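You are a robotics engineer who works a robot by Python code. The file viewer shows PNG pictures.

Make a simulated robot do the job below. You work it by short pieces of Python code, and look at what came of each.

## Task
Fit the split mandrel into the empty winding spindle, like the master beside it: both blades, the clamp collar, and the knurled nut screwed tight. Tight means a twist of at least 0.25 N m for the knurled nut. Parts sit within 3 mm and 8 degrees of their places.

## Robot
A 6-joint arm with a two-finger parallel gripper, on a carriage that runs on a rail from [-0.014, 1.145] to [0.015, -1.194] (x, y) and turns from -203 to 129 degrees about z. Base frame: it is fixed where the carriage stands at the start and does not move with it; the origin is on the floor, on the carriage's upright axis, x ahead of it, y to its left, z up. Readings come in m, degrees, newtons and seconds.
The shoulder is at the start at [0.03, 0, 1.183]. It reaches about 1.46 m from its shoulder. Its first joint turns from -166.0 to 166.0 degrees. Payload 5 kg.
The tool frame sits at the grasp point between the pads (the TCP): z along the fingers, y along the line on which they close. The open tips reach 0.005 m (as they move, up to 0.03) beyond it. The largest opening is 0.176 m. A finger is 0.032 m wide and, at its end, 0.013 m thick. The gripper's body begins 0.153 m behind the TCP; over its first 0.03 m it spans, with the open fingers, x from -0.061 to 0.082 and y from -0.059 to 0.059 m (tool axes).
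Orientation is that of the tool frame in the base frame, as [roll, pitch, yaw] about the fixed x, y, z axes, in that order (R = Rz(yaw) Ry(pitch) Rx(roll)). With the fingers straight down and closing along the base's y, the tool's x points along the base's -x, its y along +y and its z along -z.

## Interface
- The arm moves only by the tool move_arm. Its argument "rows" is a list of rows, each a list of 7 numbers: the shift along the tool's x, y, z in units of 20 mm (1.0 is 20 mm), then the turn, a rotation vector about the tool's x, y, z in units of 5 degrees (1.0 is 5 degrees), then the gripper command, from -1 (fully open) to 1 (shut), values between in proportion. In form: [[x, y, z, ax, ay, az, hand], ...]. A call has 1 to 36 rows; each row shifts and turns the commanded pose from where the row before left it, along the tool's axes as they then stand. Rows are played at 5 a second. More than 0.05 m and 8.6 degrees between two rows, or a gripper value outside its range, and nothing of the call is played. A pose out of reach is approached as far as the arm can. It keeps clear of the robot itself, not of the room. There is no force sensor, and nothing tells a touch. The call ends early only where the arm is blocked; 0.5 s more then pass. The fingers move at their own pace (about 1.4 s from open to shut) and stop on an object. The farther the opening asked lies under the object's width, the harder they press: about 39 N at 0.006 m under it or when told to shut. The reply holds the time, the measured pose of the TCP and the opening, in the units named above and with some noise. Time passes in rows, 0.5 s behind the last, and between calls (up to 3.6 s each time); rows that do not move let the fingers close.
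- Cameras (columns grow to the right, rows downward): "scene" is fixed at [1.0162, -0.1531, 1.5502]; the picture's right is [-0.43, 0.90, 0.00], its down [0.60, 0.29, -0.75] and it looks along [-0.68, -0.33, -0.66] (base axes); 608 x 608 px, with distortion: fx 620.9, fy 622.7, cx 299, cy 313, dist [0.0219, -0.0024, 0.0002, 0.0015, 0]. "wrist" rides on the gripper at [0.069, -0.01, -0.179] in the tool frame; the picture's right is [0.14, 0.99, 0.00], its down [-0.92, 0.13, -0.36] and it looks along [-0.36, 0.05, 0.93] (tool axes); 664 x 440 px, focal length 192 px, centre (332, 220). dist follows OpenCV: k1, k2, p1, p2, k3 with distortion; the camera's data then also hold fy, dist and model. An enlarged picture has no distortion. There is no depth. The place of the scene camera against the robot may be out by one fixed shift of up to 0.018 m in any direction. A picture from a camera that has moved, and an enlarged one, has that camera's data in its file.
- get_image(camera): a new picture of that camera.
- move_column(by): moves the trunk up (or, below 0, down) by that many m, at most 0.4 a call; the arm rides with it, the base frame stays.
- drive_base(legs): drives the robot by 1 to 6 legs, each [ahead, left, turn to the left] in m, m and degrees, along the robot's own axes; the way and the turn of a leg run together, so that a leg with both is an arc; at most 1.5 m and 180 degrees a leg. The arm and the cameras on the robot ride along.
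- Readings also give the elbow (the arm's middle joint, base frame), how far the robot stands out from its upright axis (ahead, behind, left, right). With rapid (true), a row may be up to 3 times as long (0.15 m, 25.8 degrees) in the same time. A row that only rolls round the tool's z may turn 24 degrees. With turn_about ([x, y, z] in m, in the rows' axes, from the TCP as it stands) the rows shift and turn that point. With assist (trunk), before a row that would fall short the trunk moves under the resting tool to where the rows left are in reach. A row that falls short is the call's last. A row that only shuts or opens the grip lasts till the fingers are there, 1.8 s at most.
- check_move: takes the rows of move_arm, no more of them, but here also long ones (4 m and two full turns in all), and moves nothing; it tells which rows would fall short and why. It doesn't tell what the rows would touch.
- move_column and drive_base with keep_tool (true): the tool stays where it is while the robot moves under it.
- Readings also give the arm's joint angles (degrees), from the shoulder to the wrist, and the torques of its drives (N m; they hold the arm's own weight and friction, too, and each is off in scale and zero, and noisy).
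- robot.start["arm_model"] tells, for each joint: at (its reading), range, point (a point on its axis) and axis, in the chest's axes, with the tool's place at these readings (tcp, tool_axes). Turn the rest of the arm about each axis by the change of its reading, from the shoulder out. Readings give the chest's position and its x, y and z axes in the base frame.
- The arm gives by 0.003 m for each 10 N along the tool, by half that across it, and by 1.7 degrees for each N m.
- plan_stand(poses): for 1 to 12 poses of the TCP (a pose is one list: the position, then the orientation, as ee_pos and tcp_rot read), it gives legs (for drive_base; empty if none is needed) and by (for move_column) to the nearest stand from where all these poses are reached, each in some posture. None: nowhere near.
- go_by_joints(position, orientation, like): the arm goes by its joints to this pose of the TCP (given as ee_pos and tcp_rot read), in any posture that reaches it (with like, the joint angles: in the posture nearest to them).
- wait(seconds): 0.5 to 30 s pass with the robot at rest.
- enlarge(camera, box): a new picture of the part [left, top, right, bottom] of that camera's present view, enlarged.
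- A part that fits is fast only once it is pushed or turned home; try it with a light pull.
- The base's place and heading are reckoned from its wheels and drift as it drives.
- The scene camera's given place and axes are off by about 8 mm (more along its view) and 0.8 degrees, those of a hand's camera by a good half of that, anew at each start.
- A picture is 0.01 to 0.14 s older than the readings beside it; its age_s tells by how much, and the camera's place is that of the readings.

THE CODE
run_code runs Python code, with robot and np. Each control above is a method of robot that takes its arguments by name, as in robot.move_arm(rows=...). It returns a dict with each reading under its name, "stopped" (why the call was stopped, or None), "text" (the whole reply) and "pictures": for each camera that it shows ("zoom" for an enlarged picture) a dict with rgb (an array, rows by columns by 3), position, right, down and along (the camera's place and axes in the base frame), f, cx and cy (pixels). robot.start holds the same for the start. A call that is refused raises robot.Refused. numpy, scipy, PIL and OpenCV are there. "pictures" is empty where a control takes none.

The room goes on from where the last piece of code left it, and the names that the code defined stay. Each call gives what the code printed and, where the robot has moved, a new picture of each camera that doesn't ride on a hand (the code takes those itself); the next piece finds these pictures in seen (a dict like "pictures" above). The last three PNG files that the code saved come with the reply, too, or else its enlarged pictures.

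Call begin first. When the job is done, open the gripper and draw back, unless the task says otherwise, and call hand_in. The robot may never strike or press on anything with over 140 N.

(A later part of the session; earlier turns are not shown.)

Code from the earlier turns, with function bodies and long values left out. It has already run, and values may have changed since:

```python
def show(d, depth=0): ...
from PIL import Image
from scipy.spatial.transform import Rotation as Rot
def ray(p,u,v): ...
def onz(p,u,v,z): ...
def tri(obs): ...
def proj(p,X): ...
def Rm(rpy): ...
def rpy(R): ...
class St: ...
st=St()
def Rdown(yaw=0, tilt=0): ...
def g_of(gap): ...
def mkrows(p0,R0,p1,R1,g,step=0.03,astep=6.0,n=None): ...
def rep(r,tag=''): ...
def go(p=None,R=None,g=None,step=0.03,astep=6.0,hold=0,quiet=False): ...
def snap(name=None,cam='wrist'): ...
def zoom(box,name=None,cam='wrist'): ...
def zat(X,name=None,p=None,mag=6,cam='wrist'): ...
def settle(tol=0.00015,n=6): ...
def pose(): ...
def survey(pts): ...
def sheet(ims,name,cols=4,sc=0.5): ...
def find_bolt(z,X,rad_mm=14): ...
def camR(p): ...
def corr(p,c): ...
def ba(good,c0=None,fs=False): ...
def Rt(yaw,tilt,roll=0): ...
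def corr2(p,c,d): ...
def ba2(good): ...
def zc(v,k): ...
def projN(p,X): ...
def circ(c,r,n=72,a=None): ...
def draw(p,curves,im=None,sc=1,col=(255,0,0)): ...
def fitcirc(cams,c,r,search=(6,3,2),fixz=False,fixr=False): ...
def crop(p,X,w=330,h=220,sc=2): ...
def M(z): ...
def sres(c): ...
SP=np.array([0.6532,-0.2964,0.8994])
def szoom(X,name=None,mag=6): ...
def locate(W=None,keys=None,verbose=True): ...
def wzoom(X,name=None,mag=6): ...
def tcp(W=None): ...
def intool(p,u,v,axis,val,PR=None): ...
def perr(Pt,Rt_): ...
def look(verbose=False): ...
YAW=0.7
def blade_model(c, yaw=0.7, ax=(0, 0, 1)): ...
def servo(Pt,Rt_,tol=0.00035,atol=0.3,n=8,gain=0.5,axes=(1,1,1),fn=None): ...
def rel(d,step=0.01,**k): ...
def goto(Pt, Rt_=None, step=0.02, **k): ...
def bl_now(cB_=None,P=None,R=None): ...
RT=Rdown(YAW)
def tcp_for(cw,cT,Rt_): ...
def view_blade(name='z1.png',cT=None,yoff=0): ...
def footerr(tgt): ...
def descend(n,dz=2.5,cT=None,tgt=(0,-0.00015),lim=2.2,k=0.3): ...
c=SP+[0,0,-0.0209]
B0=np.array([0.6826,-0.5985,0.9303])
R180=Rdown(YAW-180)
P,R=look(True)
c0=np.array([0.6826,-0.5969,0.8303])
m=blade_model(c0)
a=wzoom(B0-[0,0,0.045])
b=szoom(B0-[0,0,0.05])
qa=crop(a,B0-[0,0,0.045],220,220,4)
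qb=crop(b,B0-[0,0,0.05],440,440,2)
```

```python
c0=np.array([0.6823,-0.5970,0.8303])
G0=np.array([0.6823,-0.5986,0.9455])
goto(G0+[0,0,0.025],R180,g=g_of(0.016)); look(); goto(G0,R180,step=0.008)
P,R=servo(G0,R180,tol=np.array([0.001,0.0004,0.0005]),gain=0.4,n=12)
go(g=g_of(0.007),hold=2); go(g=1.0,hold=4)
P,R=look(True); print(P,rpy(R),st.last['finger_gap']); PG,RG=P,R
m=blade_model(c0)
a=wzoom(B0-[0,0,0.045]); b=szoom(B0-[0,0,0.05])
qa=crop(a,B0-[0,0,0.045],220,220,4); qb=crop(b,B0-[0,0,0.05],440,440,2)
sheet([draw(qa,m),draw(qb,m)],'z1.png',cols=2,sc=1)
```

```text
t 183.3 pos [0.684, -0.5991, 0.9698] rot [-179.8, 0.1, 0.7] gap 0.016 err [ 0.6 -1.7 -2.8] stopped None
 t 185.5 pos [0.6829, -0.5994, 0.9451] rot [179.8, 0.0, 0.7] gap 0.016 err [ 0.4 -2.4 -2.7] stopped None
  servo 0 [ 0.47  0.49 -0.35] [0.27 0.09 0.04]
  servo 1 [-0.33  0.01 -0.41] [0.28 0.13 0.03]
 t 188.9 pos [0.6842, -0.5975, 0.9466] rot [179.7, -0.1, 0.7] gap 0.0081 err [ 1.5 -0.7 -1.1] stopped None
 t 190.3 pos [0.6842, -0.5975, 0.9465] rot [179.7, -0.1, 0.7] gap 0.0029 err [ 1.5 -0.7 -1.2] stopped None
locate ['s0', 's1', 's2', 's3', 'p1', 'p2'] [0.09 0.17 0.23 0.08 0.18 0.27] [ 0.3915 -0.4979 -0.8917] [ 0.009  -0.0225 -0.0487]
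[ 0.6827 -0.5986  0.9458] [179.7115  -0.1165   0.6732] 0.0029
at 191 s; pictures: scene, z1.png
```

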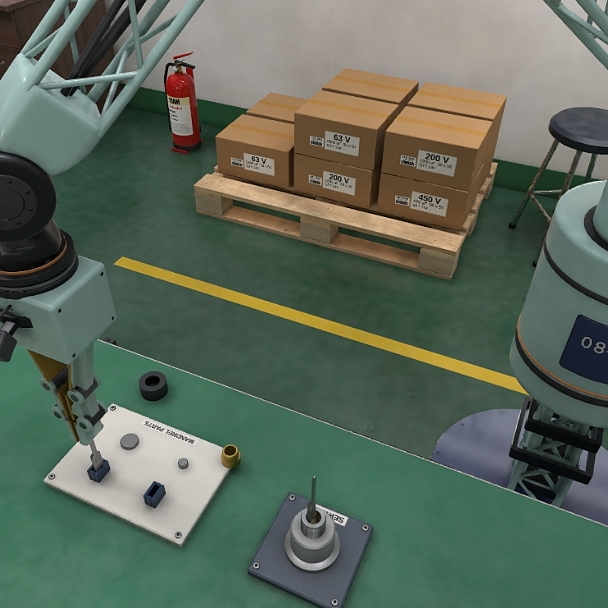

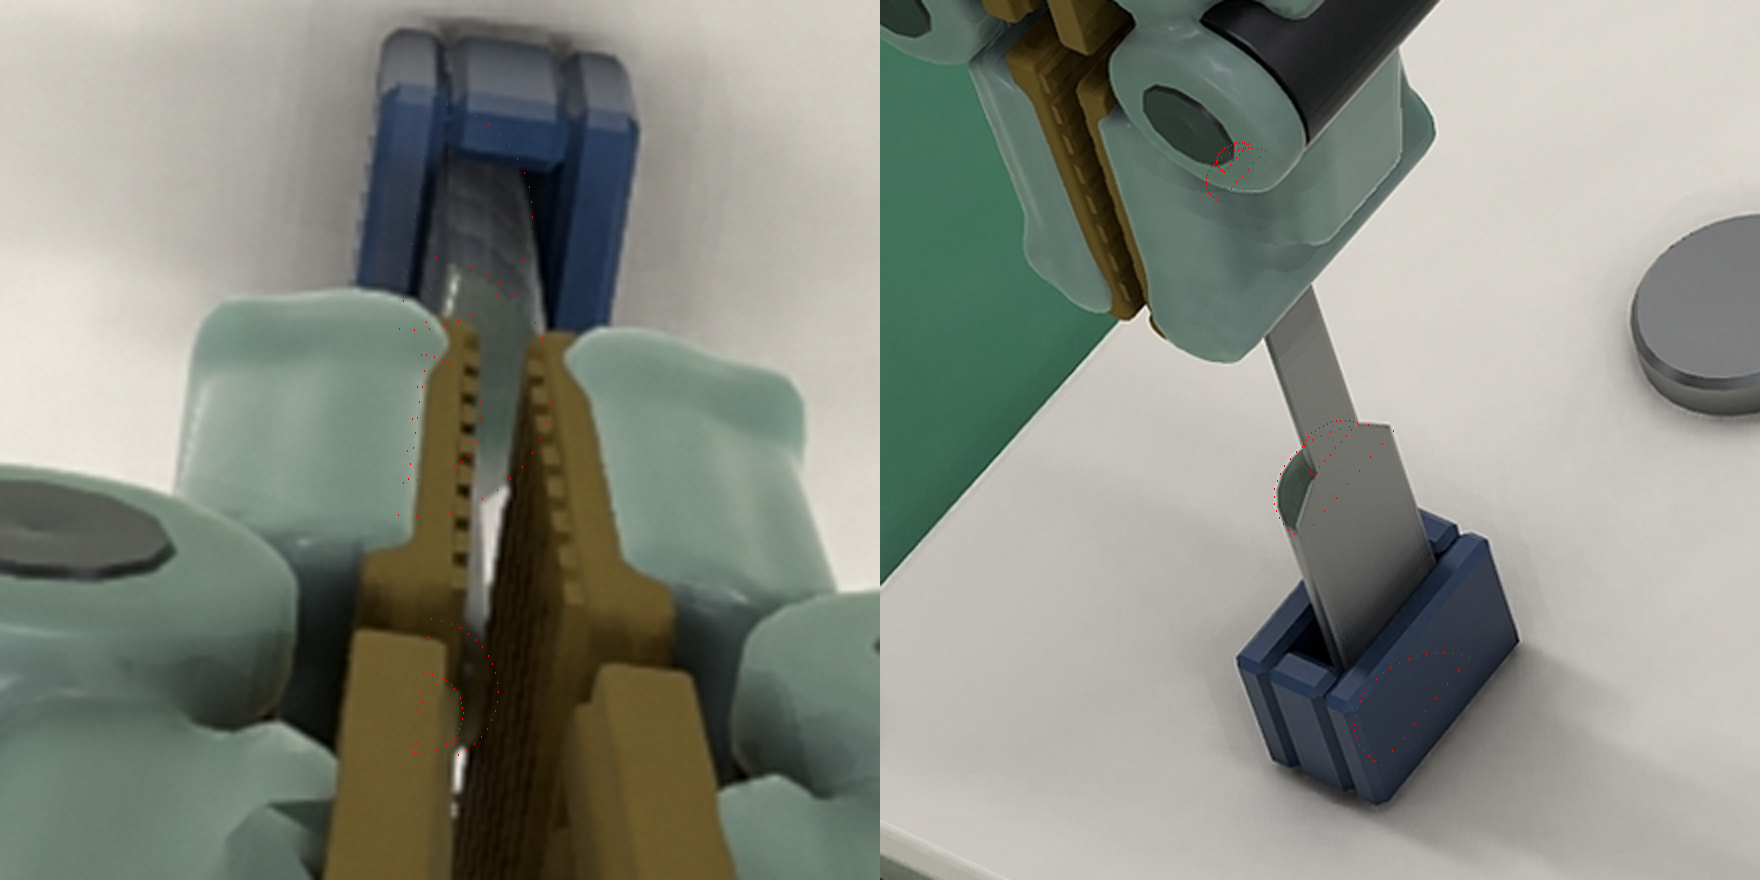

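```python
cB=RG.T@(c0-PG); print(cB)
rel([0,0,25],step=0.004); rel([0,0,75],step=0.015)
go([0.67,-0.47,1.10],Rdown(-90),astep=6); go([0.66,-0.36,1.125],Rdown(YAW),astep=6)
look(); goto(tcp_for(SP+[0,0.014,0.105],cB,RT),RT,step=0.015); P,R=look(True)
c,ax,yw=bl_now(); print(c-SP,ax,yw,st.last['finger_gap'])
m=blade_model(c,yw+180,ax)
a=wzoom(c+[0,0,0.02]); b=szoom(c+[0,0,0.03])
qa=crop(a,c+[0,0,0.02],220,220,4); qb=crop(b,c+[0,0,0.035],440,440,2)
sheet([draw(qa,m),draw(qb,m)],'z1.png',cols=2,sc=1)
```

```text
[-0.0006 -0.0022  0.1155]
 t 193.2 pos [0.6825, -0.5965, 0.9716] rot [179.7, -0.1, 0.7] gap 0.0029 err [-0.2  0.3 -1.1] stopped None
 t 194.8 pos [0.6836, -0.5979, 1.048] rot [179.7, -0.1, 0.7] gap 0.0029 err [ 0.9 -1.1  0.3] stopped None
 t 198.5 pos [0.6709, -0.4708, 1.1] rot [-180.0, -0.2, 89.7] gap 0.0029 err [ 0.9 -0.8  0. ] stopped None
 t 202.1 pos [0.6619, -0.3599, 1.1255] rot [-179.9, -0.2, -179.6] gap 0.0029 err [1.9 0.1 0.5] stopped None
 t 204.7 pos [0.6521, -0.2795, 1.1213] rot [-179.8, -0.2, -179.2] gap 0.0029 err [0.6 0.6 0.1] stopped None
locate ['s0', 's1', 's2', 'p0', 'p1', 'p2', 'm0', 'm1'] [0.01 0.03 0.02 0.18 0.12 0.1  0.23 0.16] [0.0707 1.263  1.0383] [ 0.0639 -0.0137  0.0792]
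[-0.0013  0.0143  0.1062] [0.0027 0.0002 1.    ] -359.16255937213253 0.0029
at 206 s; pictures: scene, z1.png
```

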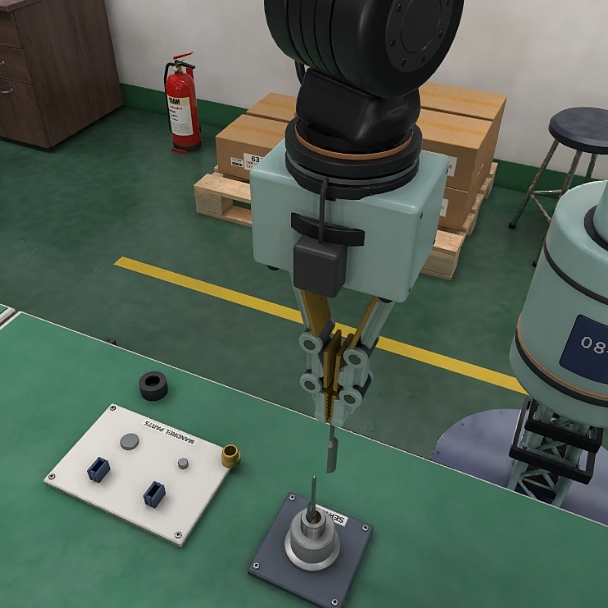

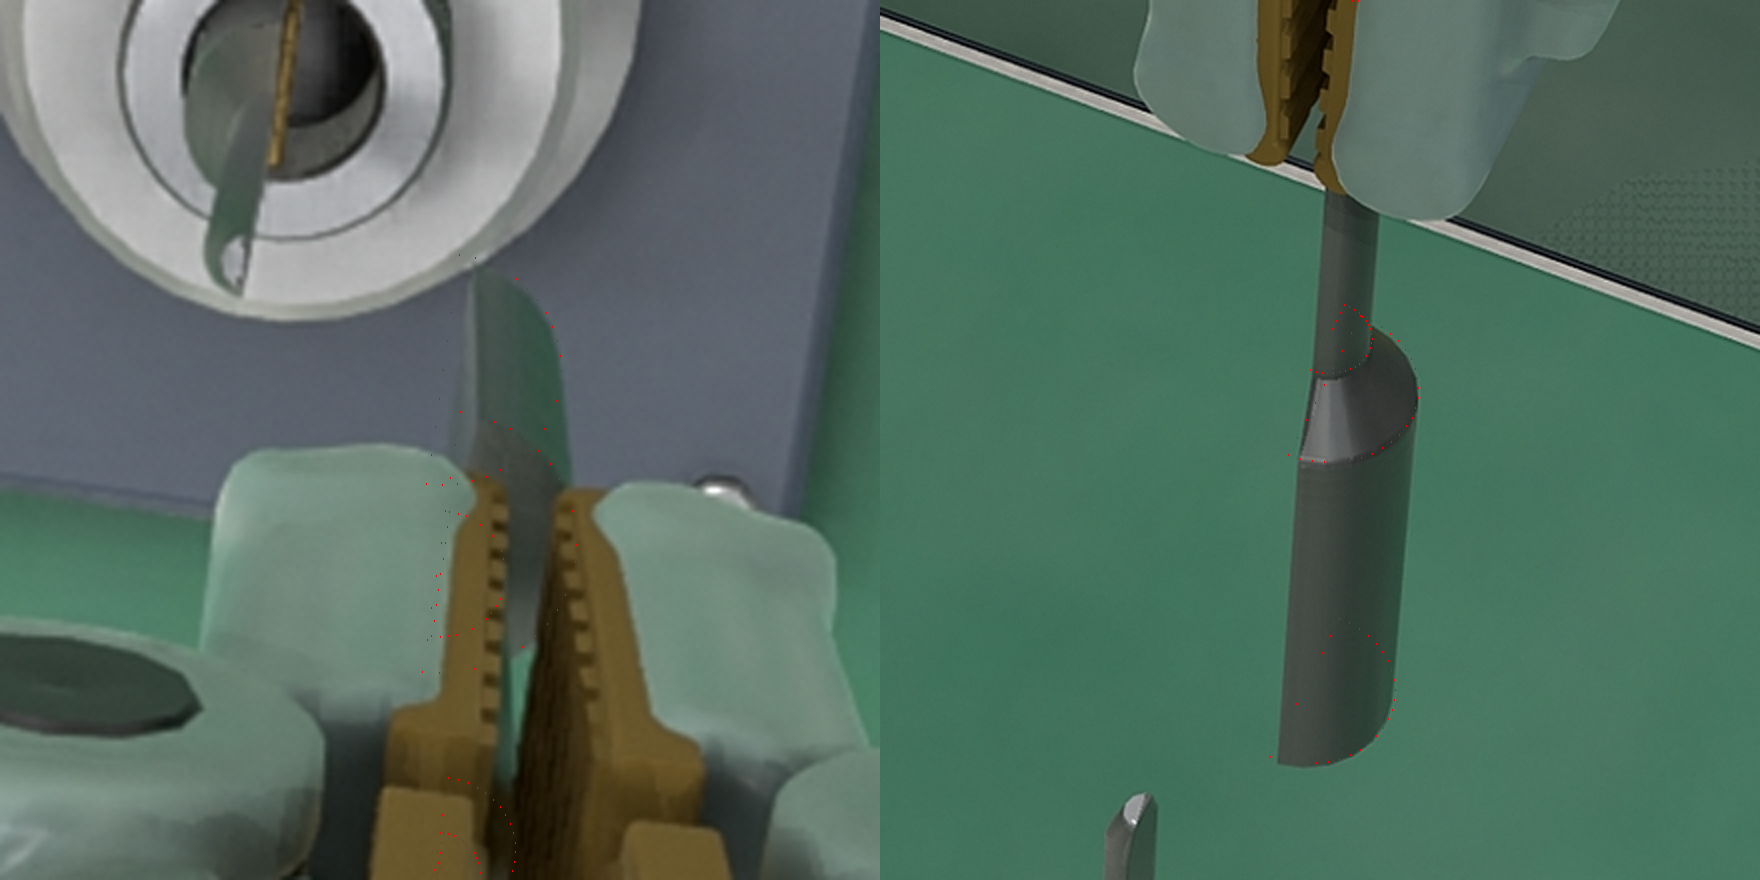

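```python
goto(tcp_for(SP+[0,0.007,0.05],cB,RT),RT,step=0.01); look()
goto(tcp_for(SP+[0,0.005,0.006],cB,RT),RT,step=0.008); look()
def view_blade(name='z1.png',cT=None,yoff=180):
    c,ax,yw=bl_now(cT); print('foot rel spindle',np.round((c-SP)*1000,2),'axis',np.round(np.degrees(ax[:2]),2),'yaw',round(yw%360,2))
    m=blade_model(c,yw+yoff,ax)[:4]+[circ(SP,0.0091)]
    a=wzoom(c); b=szoom(c+[0,0,0.03])
    qa=crop(a,c,160,160,5); qb=crop(b,c+[0,0,0.015],266,266,3)
    sheet([draw(qa,m),draw(qb,m)],name,cols=2,sc=1); Image.fromarray(b['rgb']).save('z2.png')
    return qa,qb,c
qa,qb,c=view_blade()
```

```text
t 207.3 pos [0.653, -0.2876, 1.0631] rot [-179.9, 0.4, -179.7] gap 0.0029 err [ 0.6 -0.2 -1.9] stopped None
 t 209.9 pos [0.6534, -0.289, 1.0216] rot [-179.9, 0.1, -179.0] gap 0.0029 err [ 0.4 -0.1 -0. ] stopped None
foot rel spindle [1.13 5.42 6.88] axis [-0.24  0.09] yaw 0.85
at 211 s; pictures: scene, z1.png, z2.png
```

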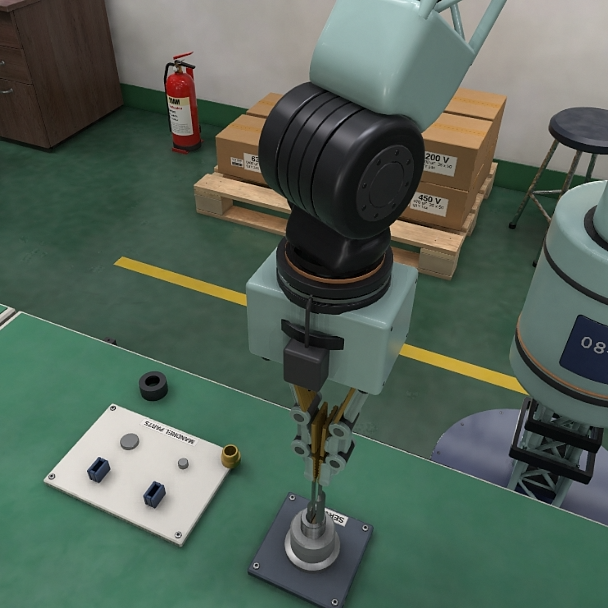

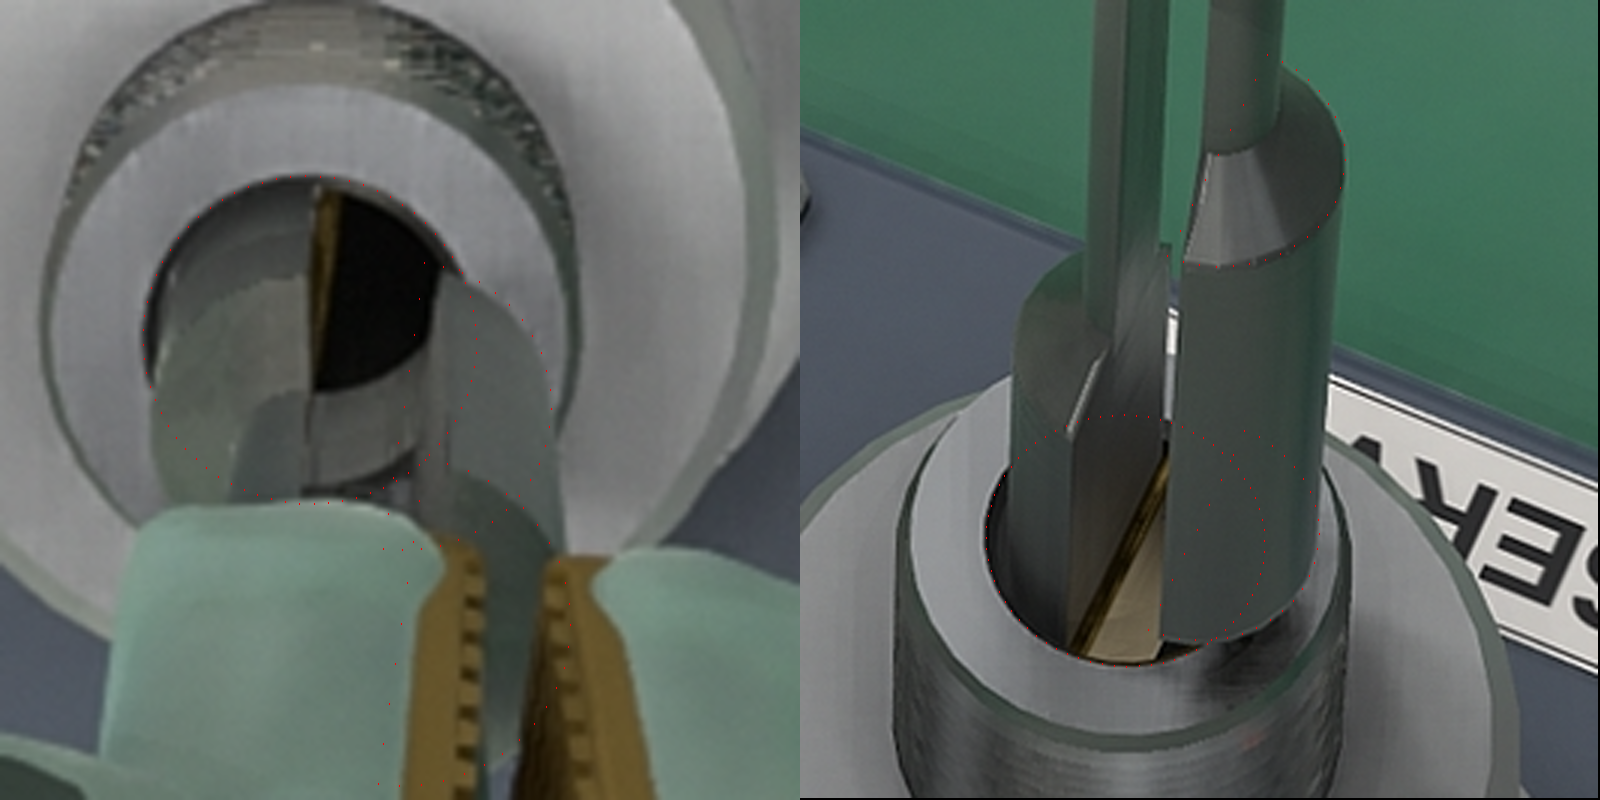

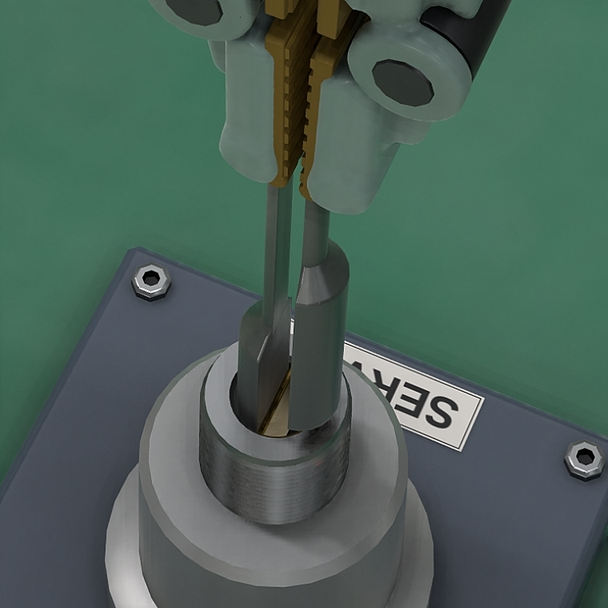

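```python
print((onz(qa,441,264,c[2])-c)*1000,(onz(qb,362,641,c[2])-c)*1000)
cB=cB+np.array([-0.0003,0,0])
RT2=Rot.from_euler('x',-0.15,degrees=True).as_matrix()@RT
print('blade axis in world if tool at RT', RT@(RG.T@[0,0,1]))
goto(tcp_for(SP+[0,0.0015,0.0025],cB,RT),RT,step=0.002)
servo(None,None,tol=np.array([0.0004,0.0004,0.001]),atol=0.4,gain=0.4,n=14,fn=footerr(SP+[0,0.0004,0.0018]))
qa,qb,c=view_blade()
```

```text
[-7.9247  0.7745  0.    ] [8.2638 1.2799 0.    ]
blade axis in world if tool at RT [-0.0021  0.005   1.    ]
 t 212.0 pos [0.6526, -0.2939, 1.0146] rot [179.8, -0.4, -179.2] gap 0.0029 err [ 0.5 -0.9 -2.7] stopped None
  servo 0 [ 1.26 -0.46  0.29] [-0.14 -0.42 -0.16]
  servo 5 [ 0.    0.03 -0.25] [ 0.09  0.24 -0.16]
foot rel spindle [-0.    0.37  2.05] axis [-0.24  0.09] yaw 0.86
at 220 s; pictures: scene, z1.png, z2.png
```

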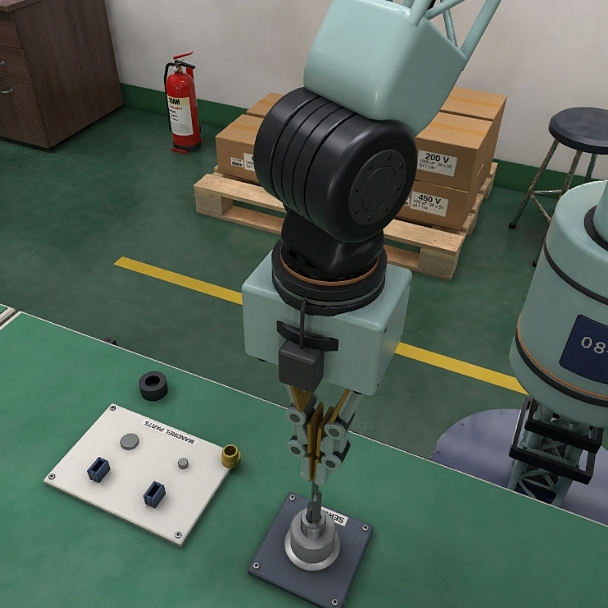

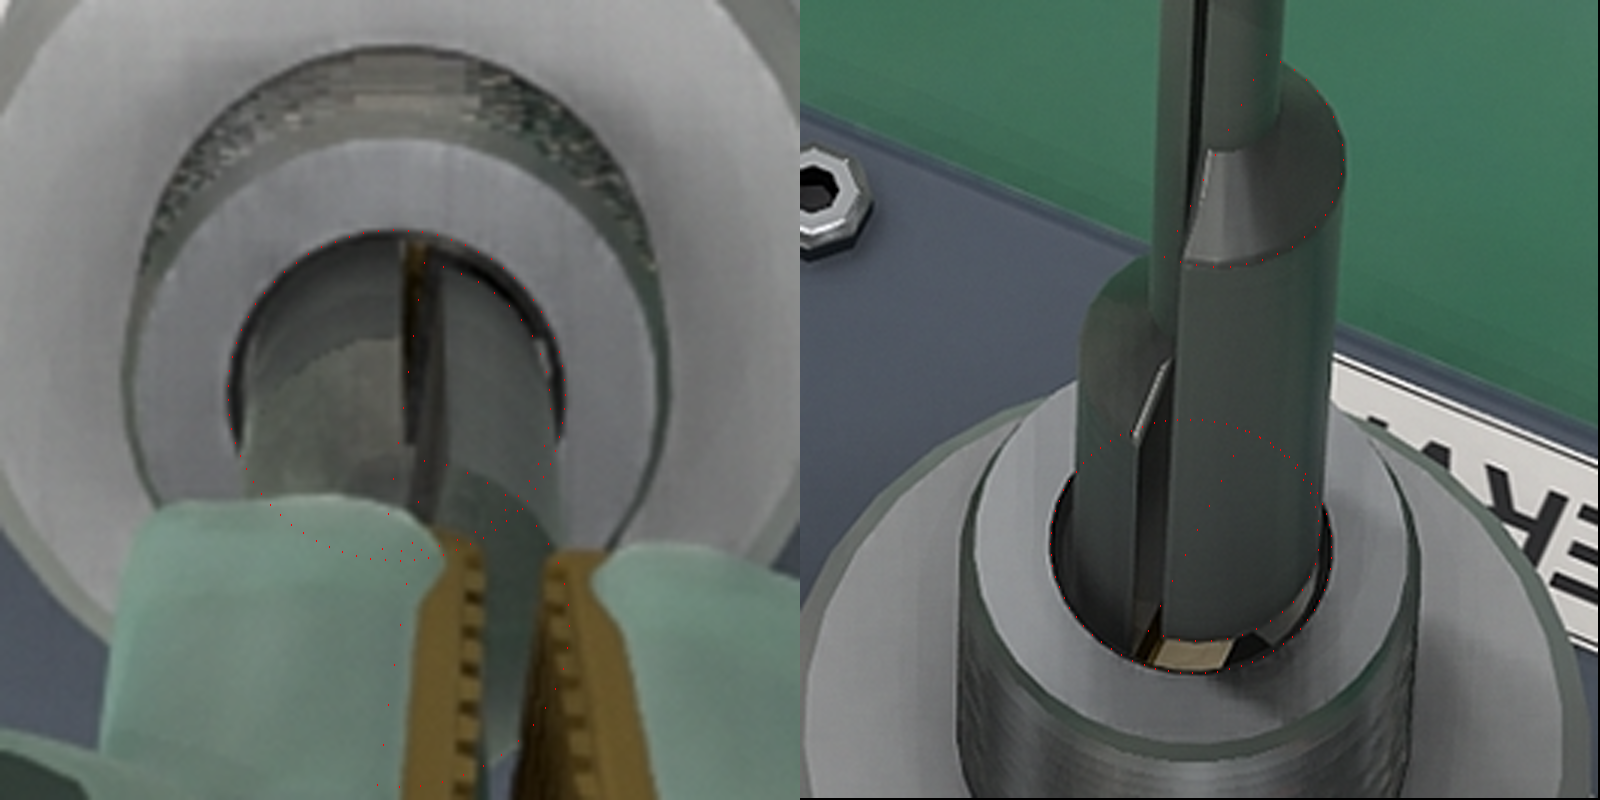

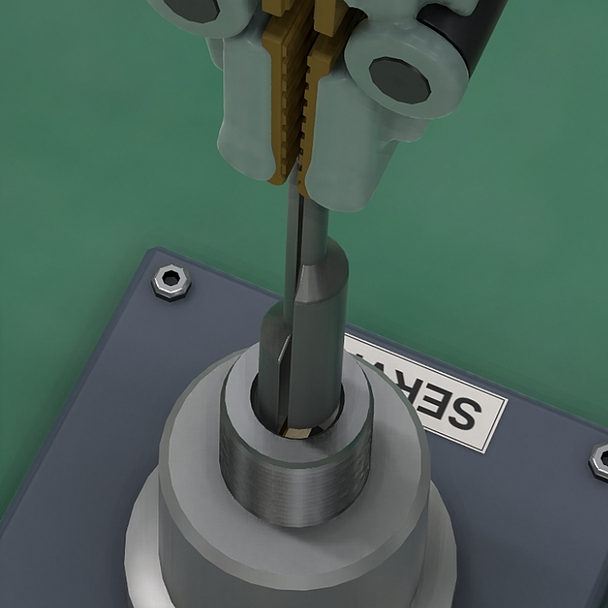

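```python
descend(4,2.5,tgt=(0,0.0002),k=0.2)
qa,qb,c=view_blade()
```

```text
0 foot [ 0.17  0.26 -0.98] lag -0.53 tilt [-0.27  0.11] tq [2.69, -53.53, -0.54, -12.31, -0.2, -0.13, 0.41] 0.0029
1 foot [ 0.27  0.13 -3.72] lag -0.77 tilt [-0.24  0.11] tq [1.65, -56.48, -1.36, -11.2, -0.22, -0.16, 0.32] 0.0029
2 foot [ 0.32  0.06 -5.79] lag -0.34 tilt [-0.21  0.09] tq [2.67, -54.64, -1.86, -10.89, 0.02, -0.32, 0.24] 0.0029
3 foot [-0.5  -0.33 -8.69] lag -0.74 tilt [-0.28  0.09] tq [1.69, -55.59, -2.46, -11.61, 0.02, -0.26, 0.42] 0.0029
foot rel spindle [-0.5  -0.33 -8.69] axis [-0.28  0.09] yaw 0.86
at 227 s; pictures: scene, z1.png, z2.png
```

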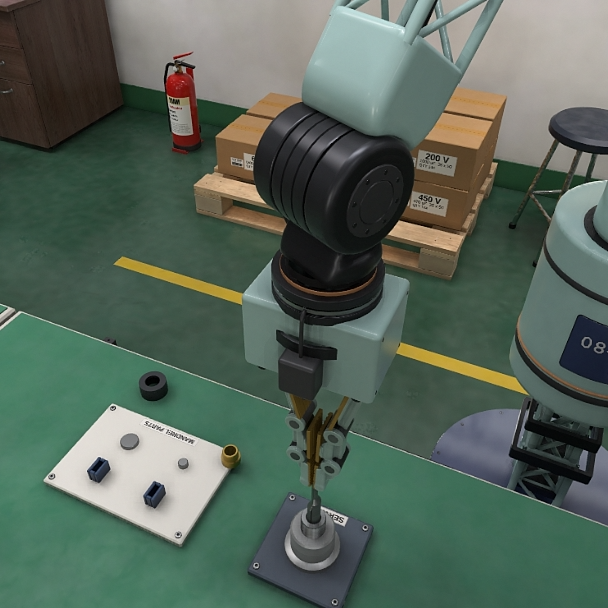

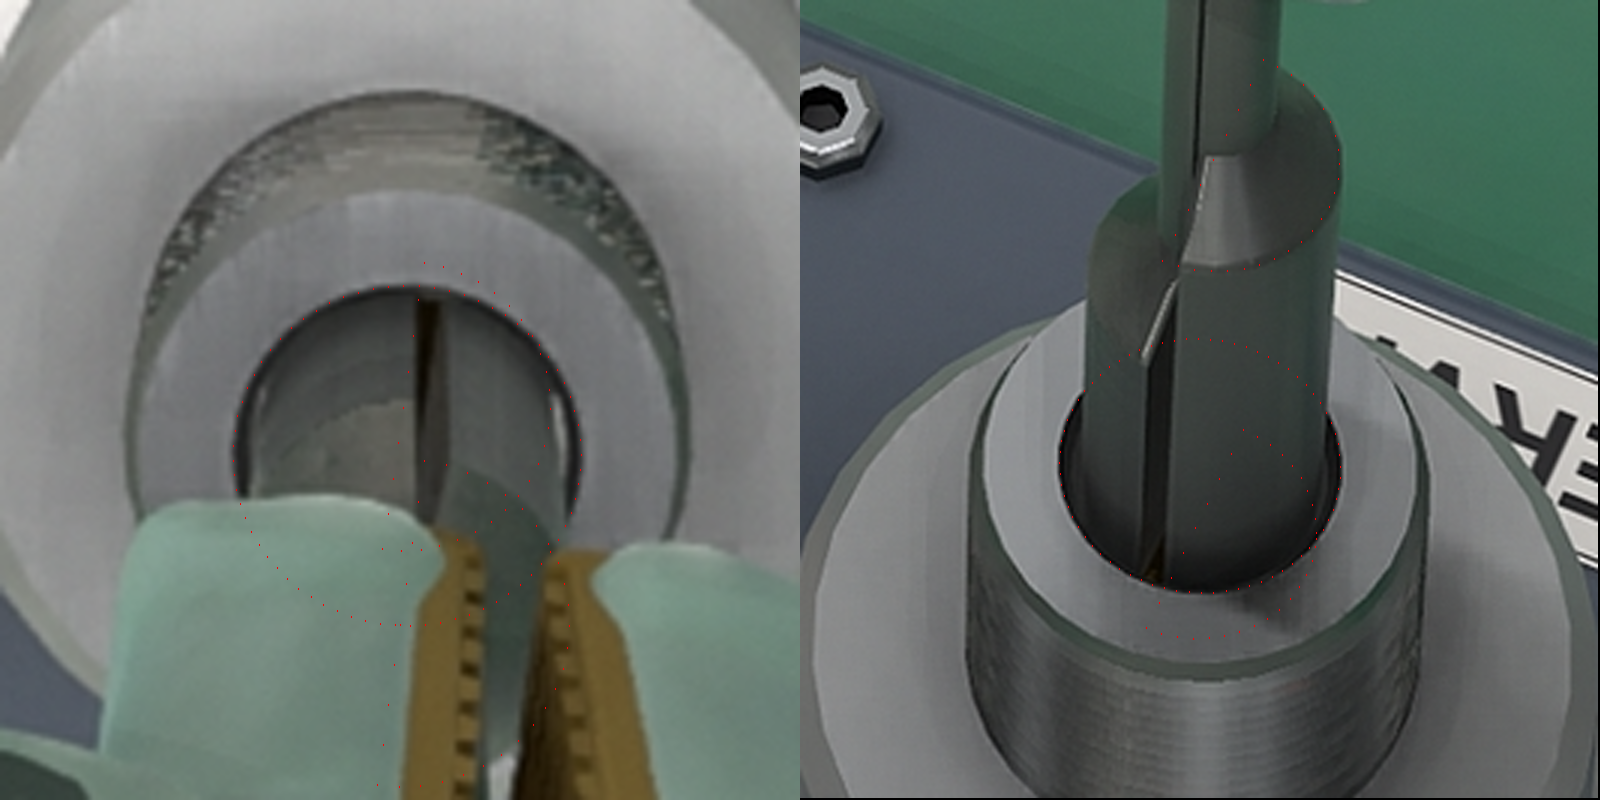

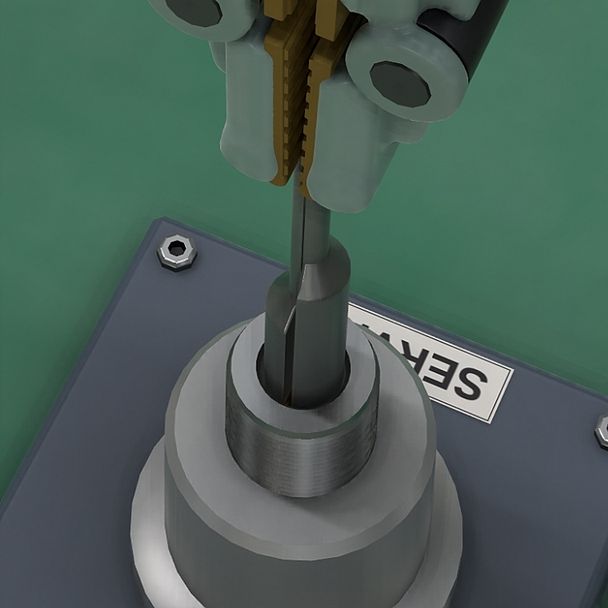

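```python
go(g=g_of(0.007),hold=5); settle(); go(g=g_of(0.016),hold=2)
rel([0,0,25],step=0.006); go(g=g_of(0.04),hold=2); P,R=look(True)
c=SP+[0,0,-0.0209]; m=blade_model(c)+blade_model(c,180.7)
a=wzoom(SP+[0,0,0.04]); b=szoom(SP+[0,0,0.04])
qa=crop(a,SP+[0,0,0.04],220,220,4); qb=crop(b,SP+[0,0,0.04],440,440,2)
sheet([draw(qa,m),draw(qb,m)],'z1.png',cols=2,sc=1)
```

```text
t 228.2 pos [0.6513, -0.2946, 1.0058] rot [180.0, 0.3, -179.1] gap 0.0078 err [-0.5 -0.7 -1.6] stopped None
 t 230.2 pos [0.6513, -0.2945, 1.0058] rot [180.0, 0.3, -179.1] gap 0.0154 err [-0.5 -0.6 -1.6] stopped None
 t 231.6 pos [0.6529, -0.2945, 1.0317] rot [180.0, 0.3, -179.1] gap 0.0154 err [ 1.1 -0.6 -0.7] stopped None
 t 232.8 pos [0.6529, -0.2944, 1.0316] rot [180.0, 0.3, -179.1] gap 0.0398 err [ 1.1 -0.5 -0.8] stopped None
locate ['s0', 's1', 'p0', 'p1', 'p2', 'm0', 'm1'] [0.12 0.04 0.21 0.29 0.04 0.14 0.06] [-1.4272  0.6093  0.1263] [-0.0206 -0.0011 -0.0068]
at 234 s; pictures: scene, z1.png
```

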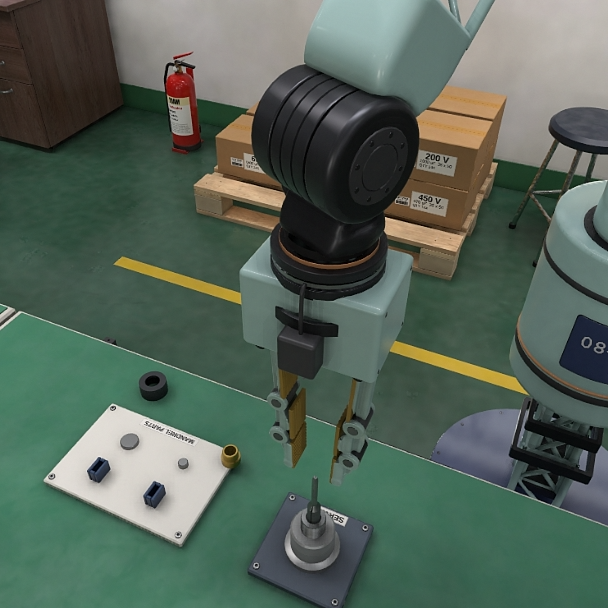

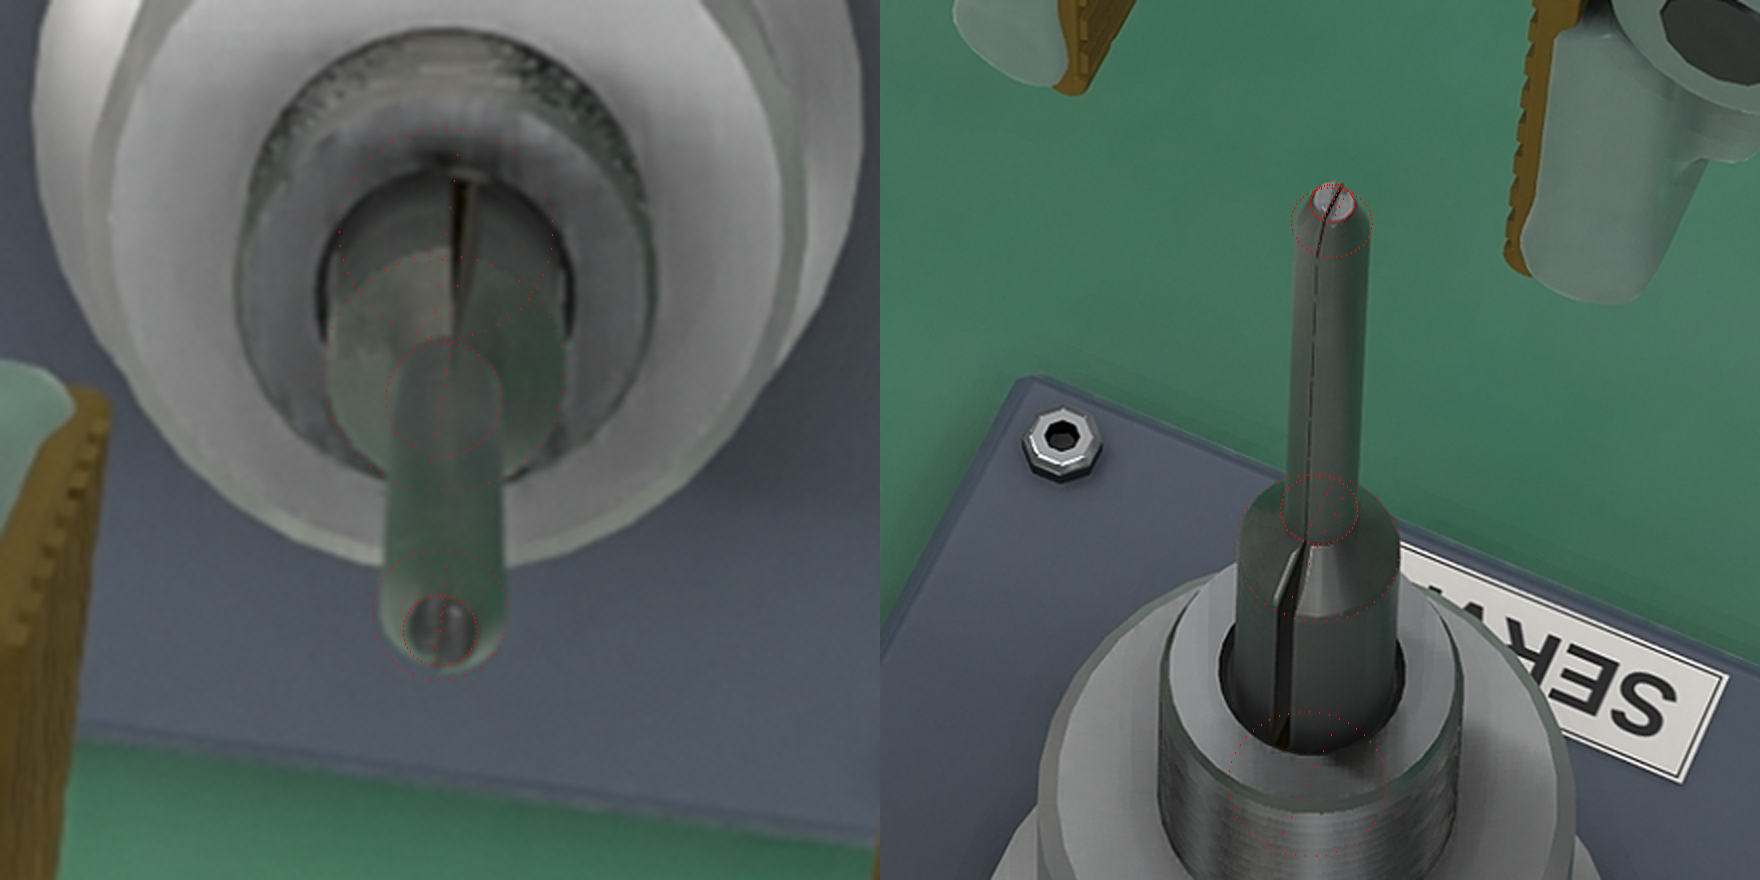

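```python
COL=np.array([0.5851,-0.4520,0.8513])
rel([0,0,10],quiet=True)
goto([COL[0],COL[1],1.03],RT); look(); goto([COL[0],COL[1],0.905],RT); P,R=look(True)
a=wzoom(COL); print(fitcirc([a,szoom(COL)],COL,0.0082))
GC=np.array([COL[0],COL[1],0.8690])
goto(GC,RT,step=0.008)
P,R=servo(GC,RT,tol=np.array([0.001,0.0004,0.0006]),gain=0.4,n=12)
a=wzoom(COL); b=szoom(COL); sheet([a['rgb'],b['rgb']],'z1.png',cols=2,sc=1)
```

```text
t 236.9 pos [0.5858, -0.4512, 1.0417] rot [179.8, 0.0, -179.6] gap 0.0398 err [0.9 0.2 1.1] stopped None
 t 239.7 pos [0.5854, -0.453, 0.9035] rot [-180.0, -0.4, -179.1] gap 0.0398 err [ 0.8 -1.2 -0.2] stopped None
locate ['s0', 's1', 'p0', 'p1', 'p2', 'm0', 'm1'] [0.1  0.1  0.2  0.32 0.19 0.14 0.12] [-1.5751 -0.329  -0.2986] [-0.0249  0.0253 -0.0109]
(array([ 0.5851, -0.4519,  0.8514,  0.0083]), np.float64(0.2389758948712986), 141)
 t 242.1 pos [0.5844, -0.4513, 0.8707] rot [179.8, 0.0, -179.1] gap 0.0398 err [-0.5 -1.1  0.7] stopped None
  servo 0 [ 0.75 -1.06 -0.61] [-0.2   0.12 -0.17]
  servo 3 [-0.26 -0.4  -0.01] [-0.2   0.13 -0.16]
at 247 s; pictures: scene, z1.png
```

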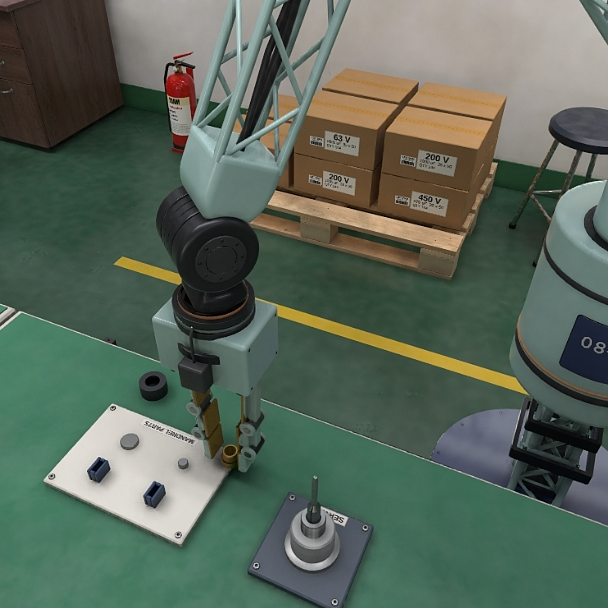

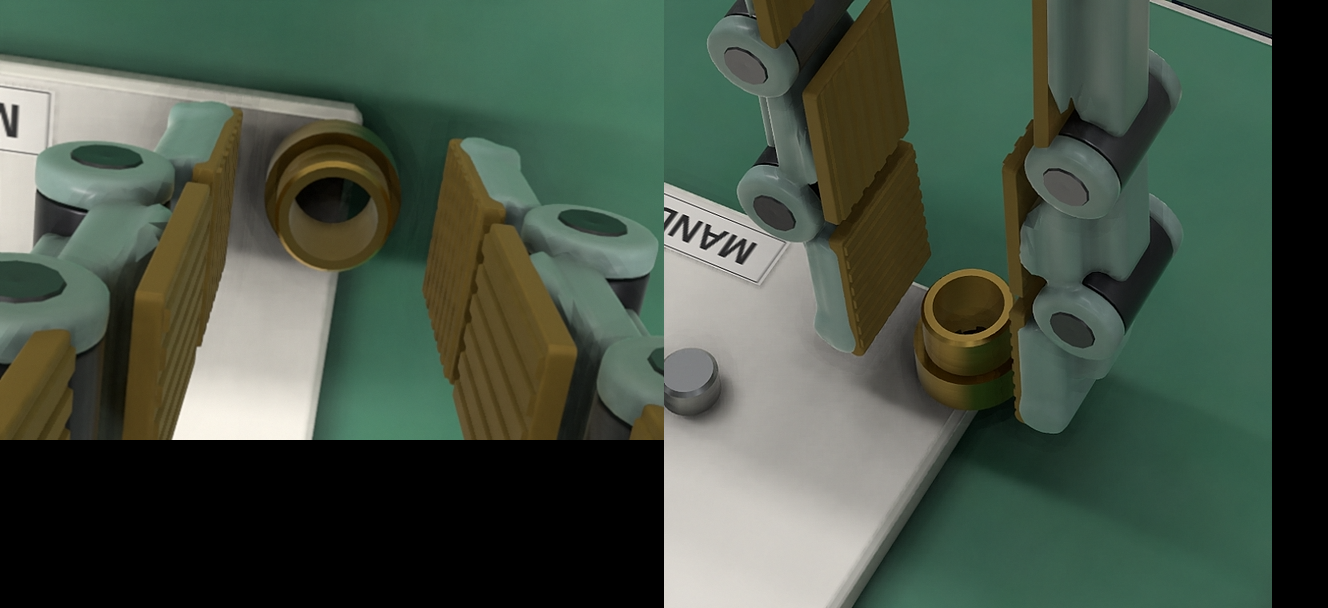

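```python
go(g=g_of(0.028),hold=2); go(g=g_of(0.023),hold=2); go(g=g_of(0.019),hold=3); go(g=g_of(0.012),hold=3)
P,R=look(True); print(P,rpy(R),st.last['finger_gap']); PG,RG=P,R
a=wzoom(COL); b=szoom(COL); o=fitcirc([a,b],COL,0.0082); print(o)
def collar_model(c): return [circ(c,0.0082),circ(c-[0,0,0.0007],0.0109),circ(c-[0,0,0.012],0.0137),circ(c-[0,0,0.0212],0.0137)]
m=collar_model(COL)
sheet([draw(crop(a,COL,220,220,4),m),draw(crop(b,COL,293,293,3),m)],'z1.png',cols=2,sc=1)
```

```text
t 248.4 pos [0.5862, -0.4509, 0.8702] rot [179.8, 0.0, -179.1] gap 0.0277 err [1.4 0.1 0.3] stopped None
 t 249.4 pos [0.5862, -0.4509, 0.8702] rot [179.8, 0.0, -179.1] gap 0.0224 err [1.4 0.1 0.3] stopped None
 t 250.4 pos [0.5861, -0.4509, 0.8702] rot [179.8, 0.0, -179.1] gap 0.0217 err [1.3 0.1 0.3] stopped None
 t 251.6 pos [0.5862, -0.4509, 0.8701] rot [179.8, 0.0, -179.1] gap 0.0217 err [1.4 0.1 0.2] stopped None
locate ['s0', 's1', 'p0', 'p1', 'p2'] [0.13 0.08 0.22 0.23 0.15] [-1.1202 -1.537  -1.6331] [-0.0809  0.0462  0.1569]
[ 0.5854 -0.4516  0.869 ] [ 179.8036    0.1188 -179.1401] 0.0217
(array([ 0.5851, -0.4515,  0.8514,  0.0083]), np.float64(0.22938782552422754), 115)
at 253 s; pictures: scene, z1.png
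```

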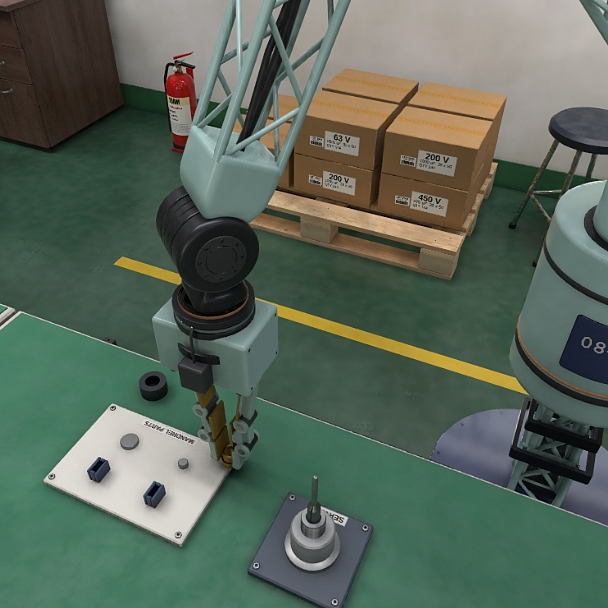

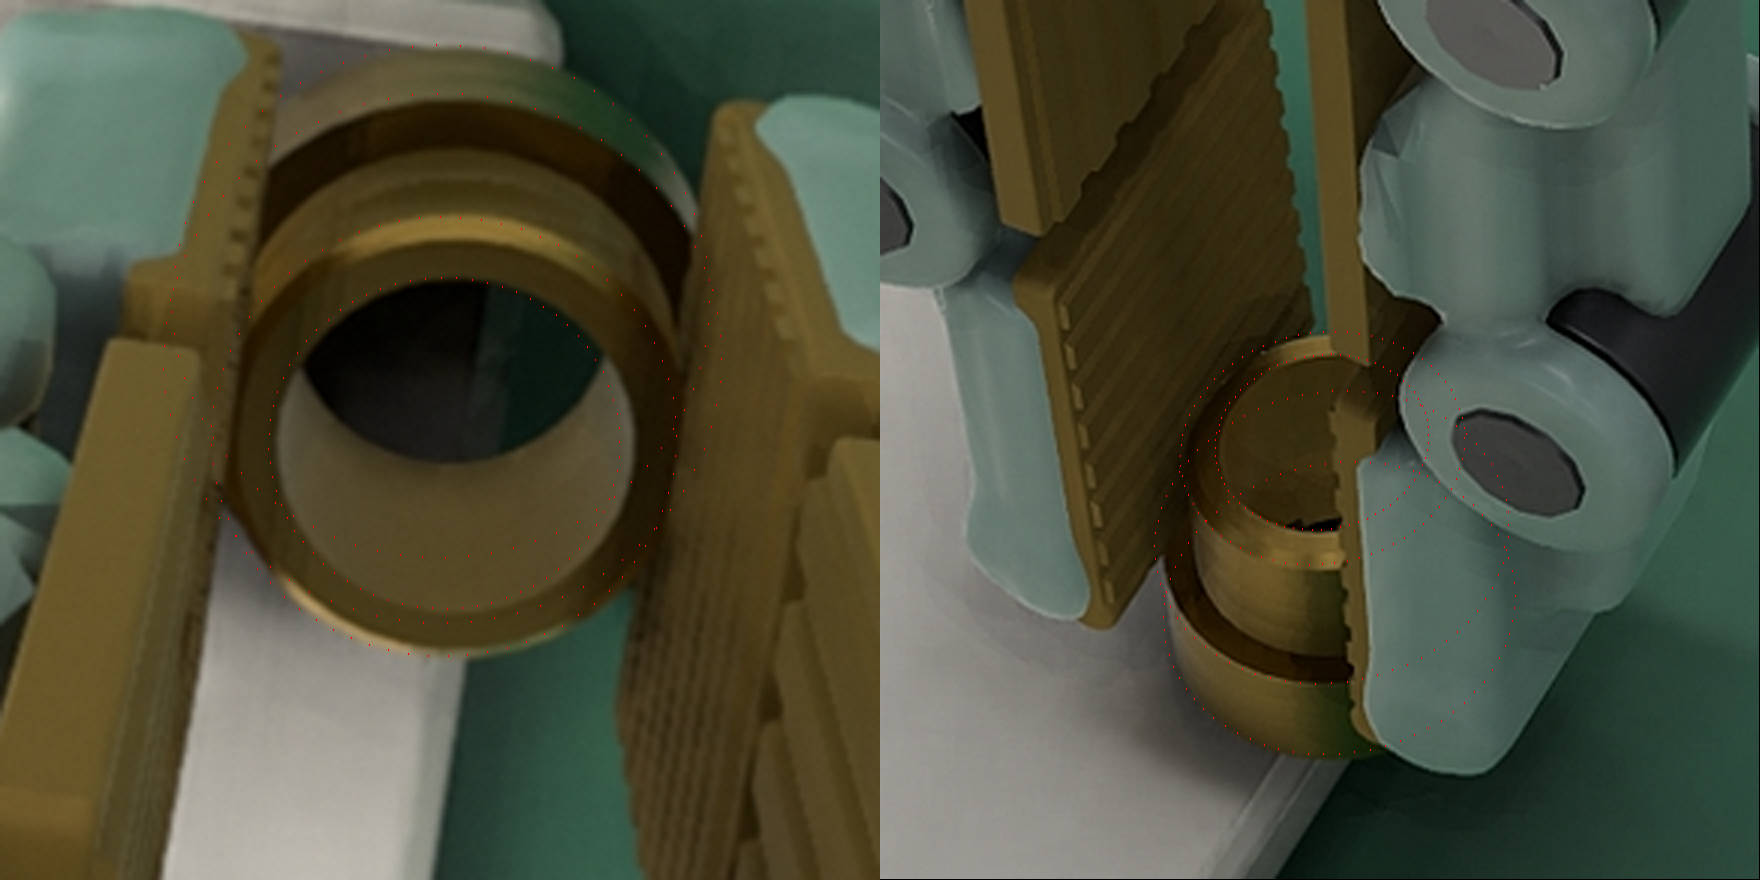

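```python
cTop=RG.T@(o[0][:3]-PG); cB=RG.T@(o[0][:3]-[0,0,0.0213]-PG); print(cTop,cB)
rel([0,0,15],step=0.004); rel([0,0,155],step=0.025); look()
goto(tcp_for(SP+[0,0,0.098],cB,RT),RT,step=0.025); look()
servo(None,None,tol=np.array([0.0008,0.0008,0.002]),atol=0.4,gain=0.5,n=8,fn=footerr(SP+[0,0,0.095]))
def view_collar():
    P,R=tcp(); c=P+R@cTop; print('collar foot rel',np.round((P+R@cB-SP)*1000,2),st.last['finger_gap'])
    a=wzoom(c); b=szoom(c-[0,0,0.02]); m=collar_model(c)
    sheet([draw(crop(a,c,293,293,3),m),draw(crop(b,c-[0,0,0.015],440,440,2),m)],'z1.png',cols=2,sc=1)
    return a,b,c
a,b,c=view_collar(); print(fitcirc([a,b],c,0.0083)[0][:3]-c)
```

```text
[0.0003 0.0001 0.0175] [0.0003 0.     0.0388]
 t 253.8 pos [0.5862, -0.4518, 0.8848] rot [179.8, 0.1, -179.2] gap 0.0217 err [ 1.4 -0.8 -0.1] stopped None
 t 255.6 pos [0.5837, -0.4515, 1.0384] rot [179.7, 0.0, -179.2] gap 0.0217 err [-1.1 -0.5 -1.5] stopped None
 t 258.7 pos [0.656, -0.2945, 1.0376] rot [179.9, 0.1, -179.6] gap 0.0217 err [ 0.9  1.2 -0.2] stopped None
  servo 0 [-2.73 -1.99 -3.89] [-0.08  0.03  0.29]
  servo 1 [-0.03  0.38 -1.26] [-0.08  0.07  0.29]
collar foot rel [ 0.03 -0.38 96.26] 0.0217
[ 0.0001 -0.     -0.0003]
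at 262 s; pictures: scene, z1.png
```

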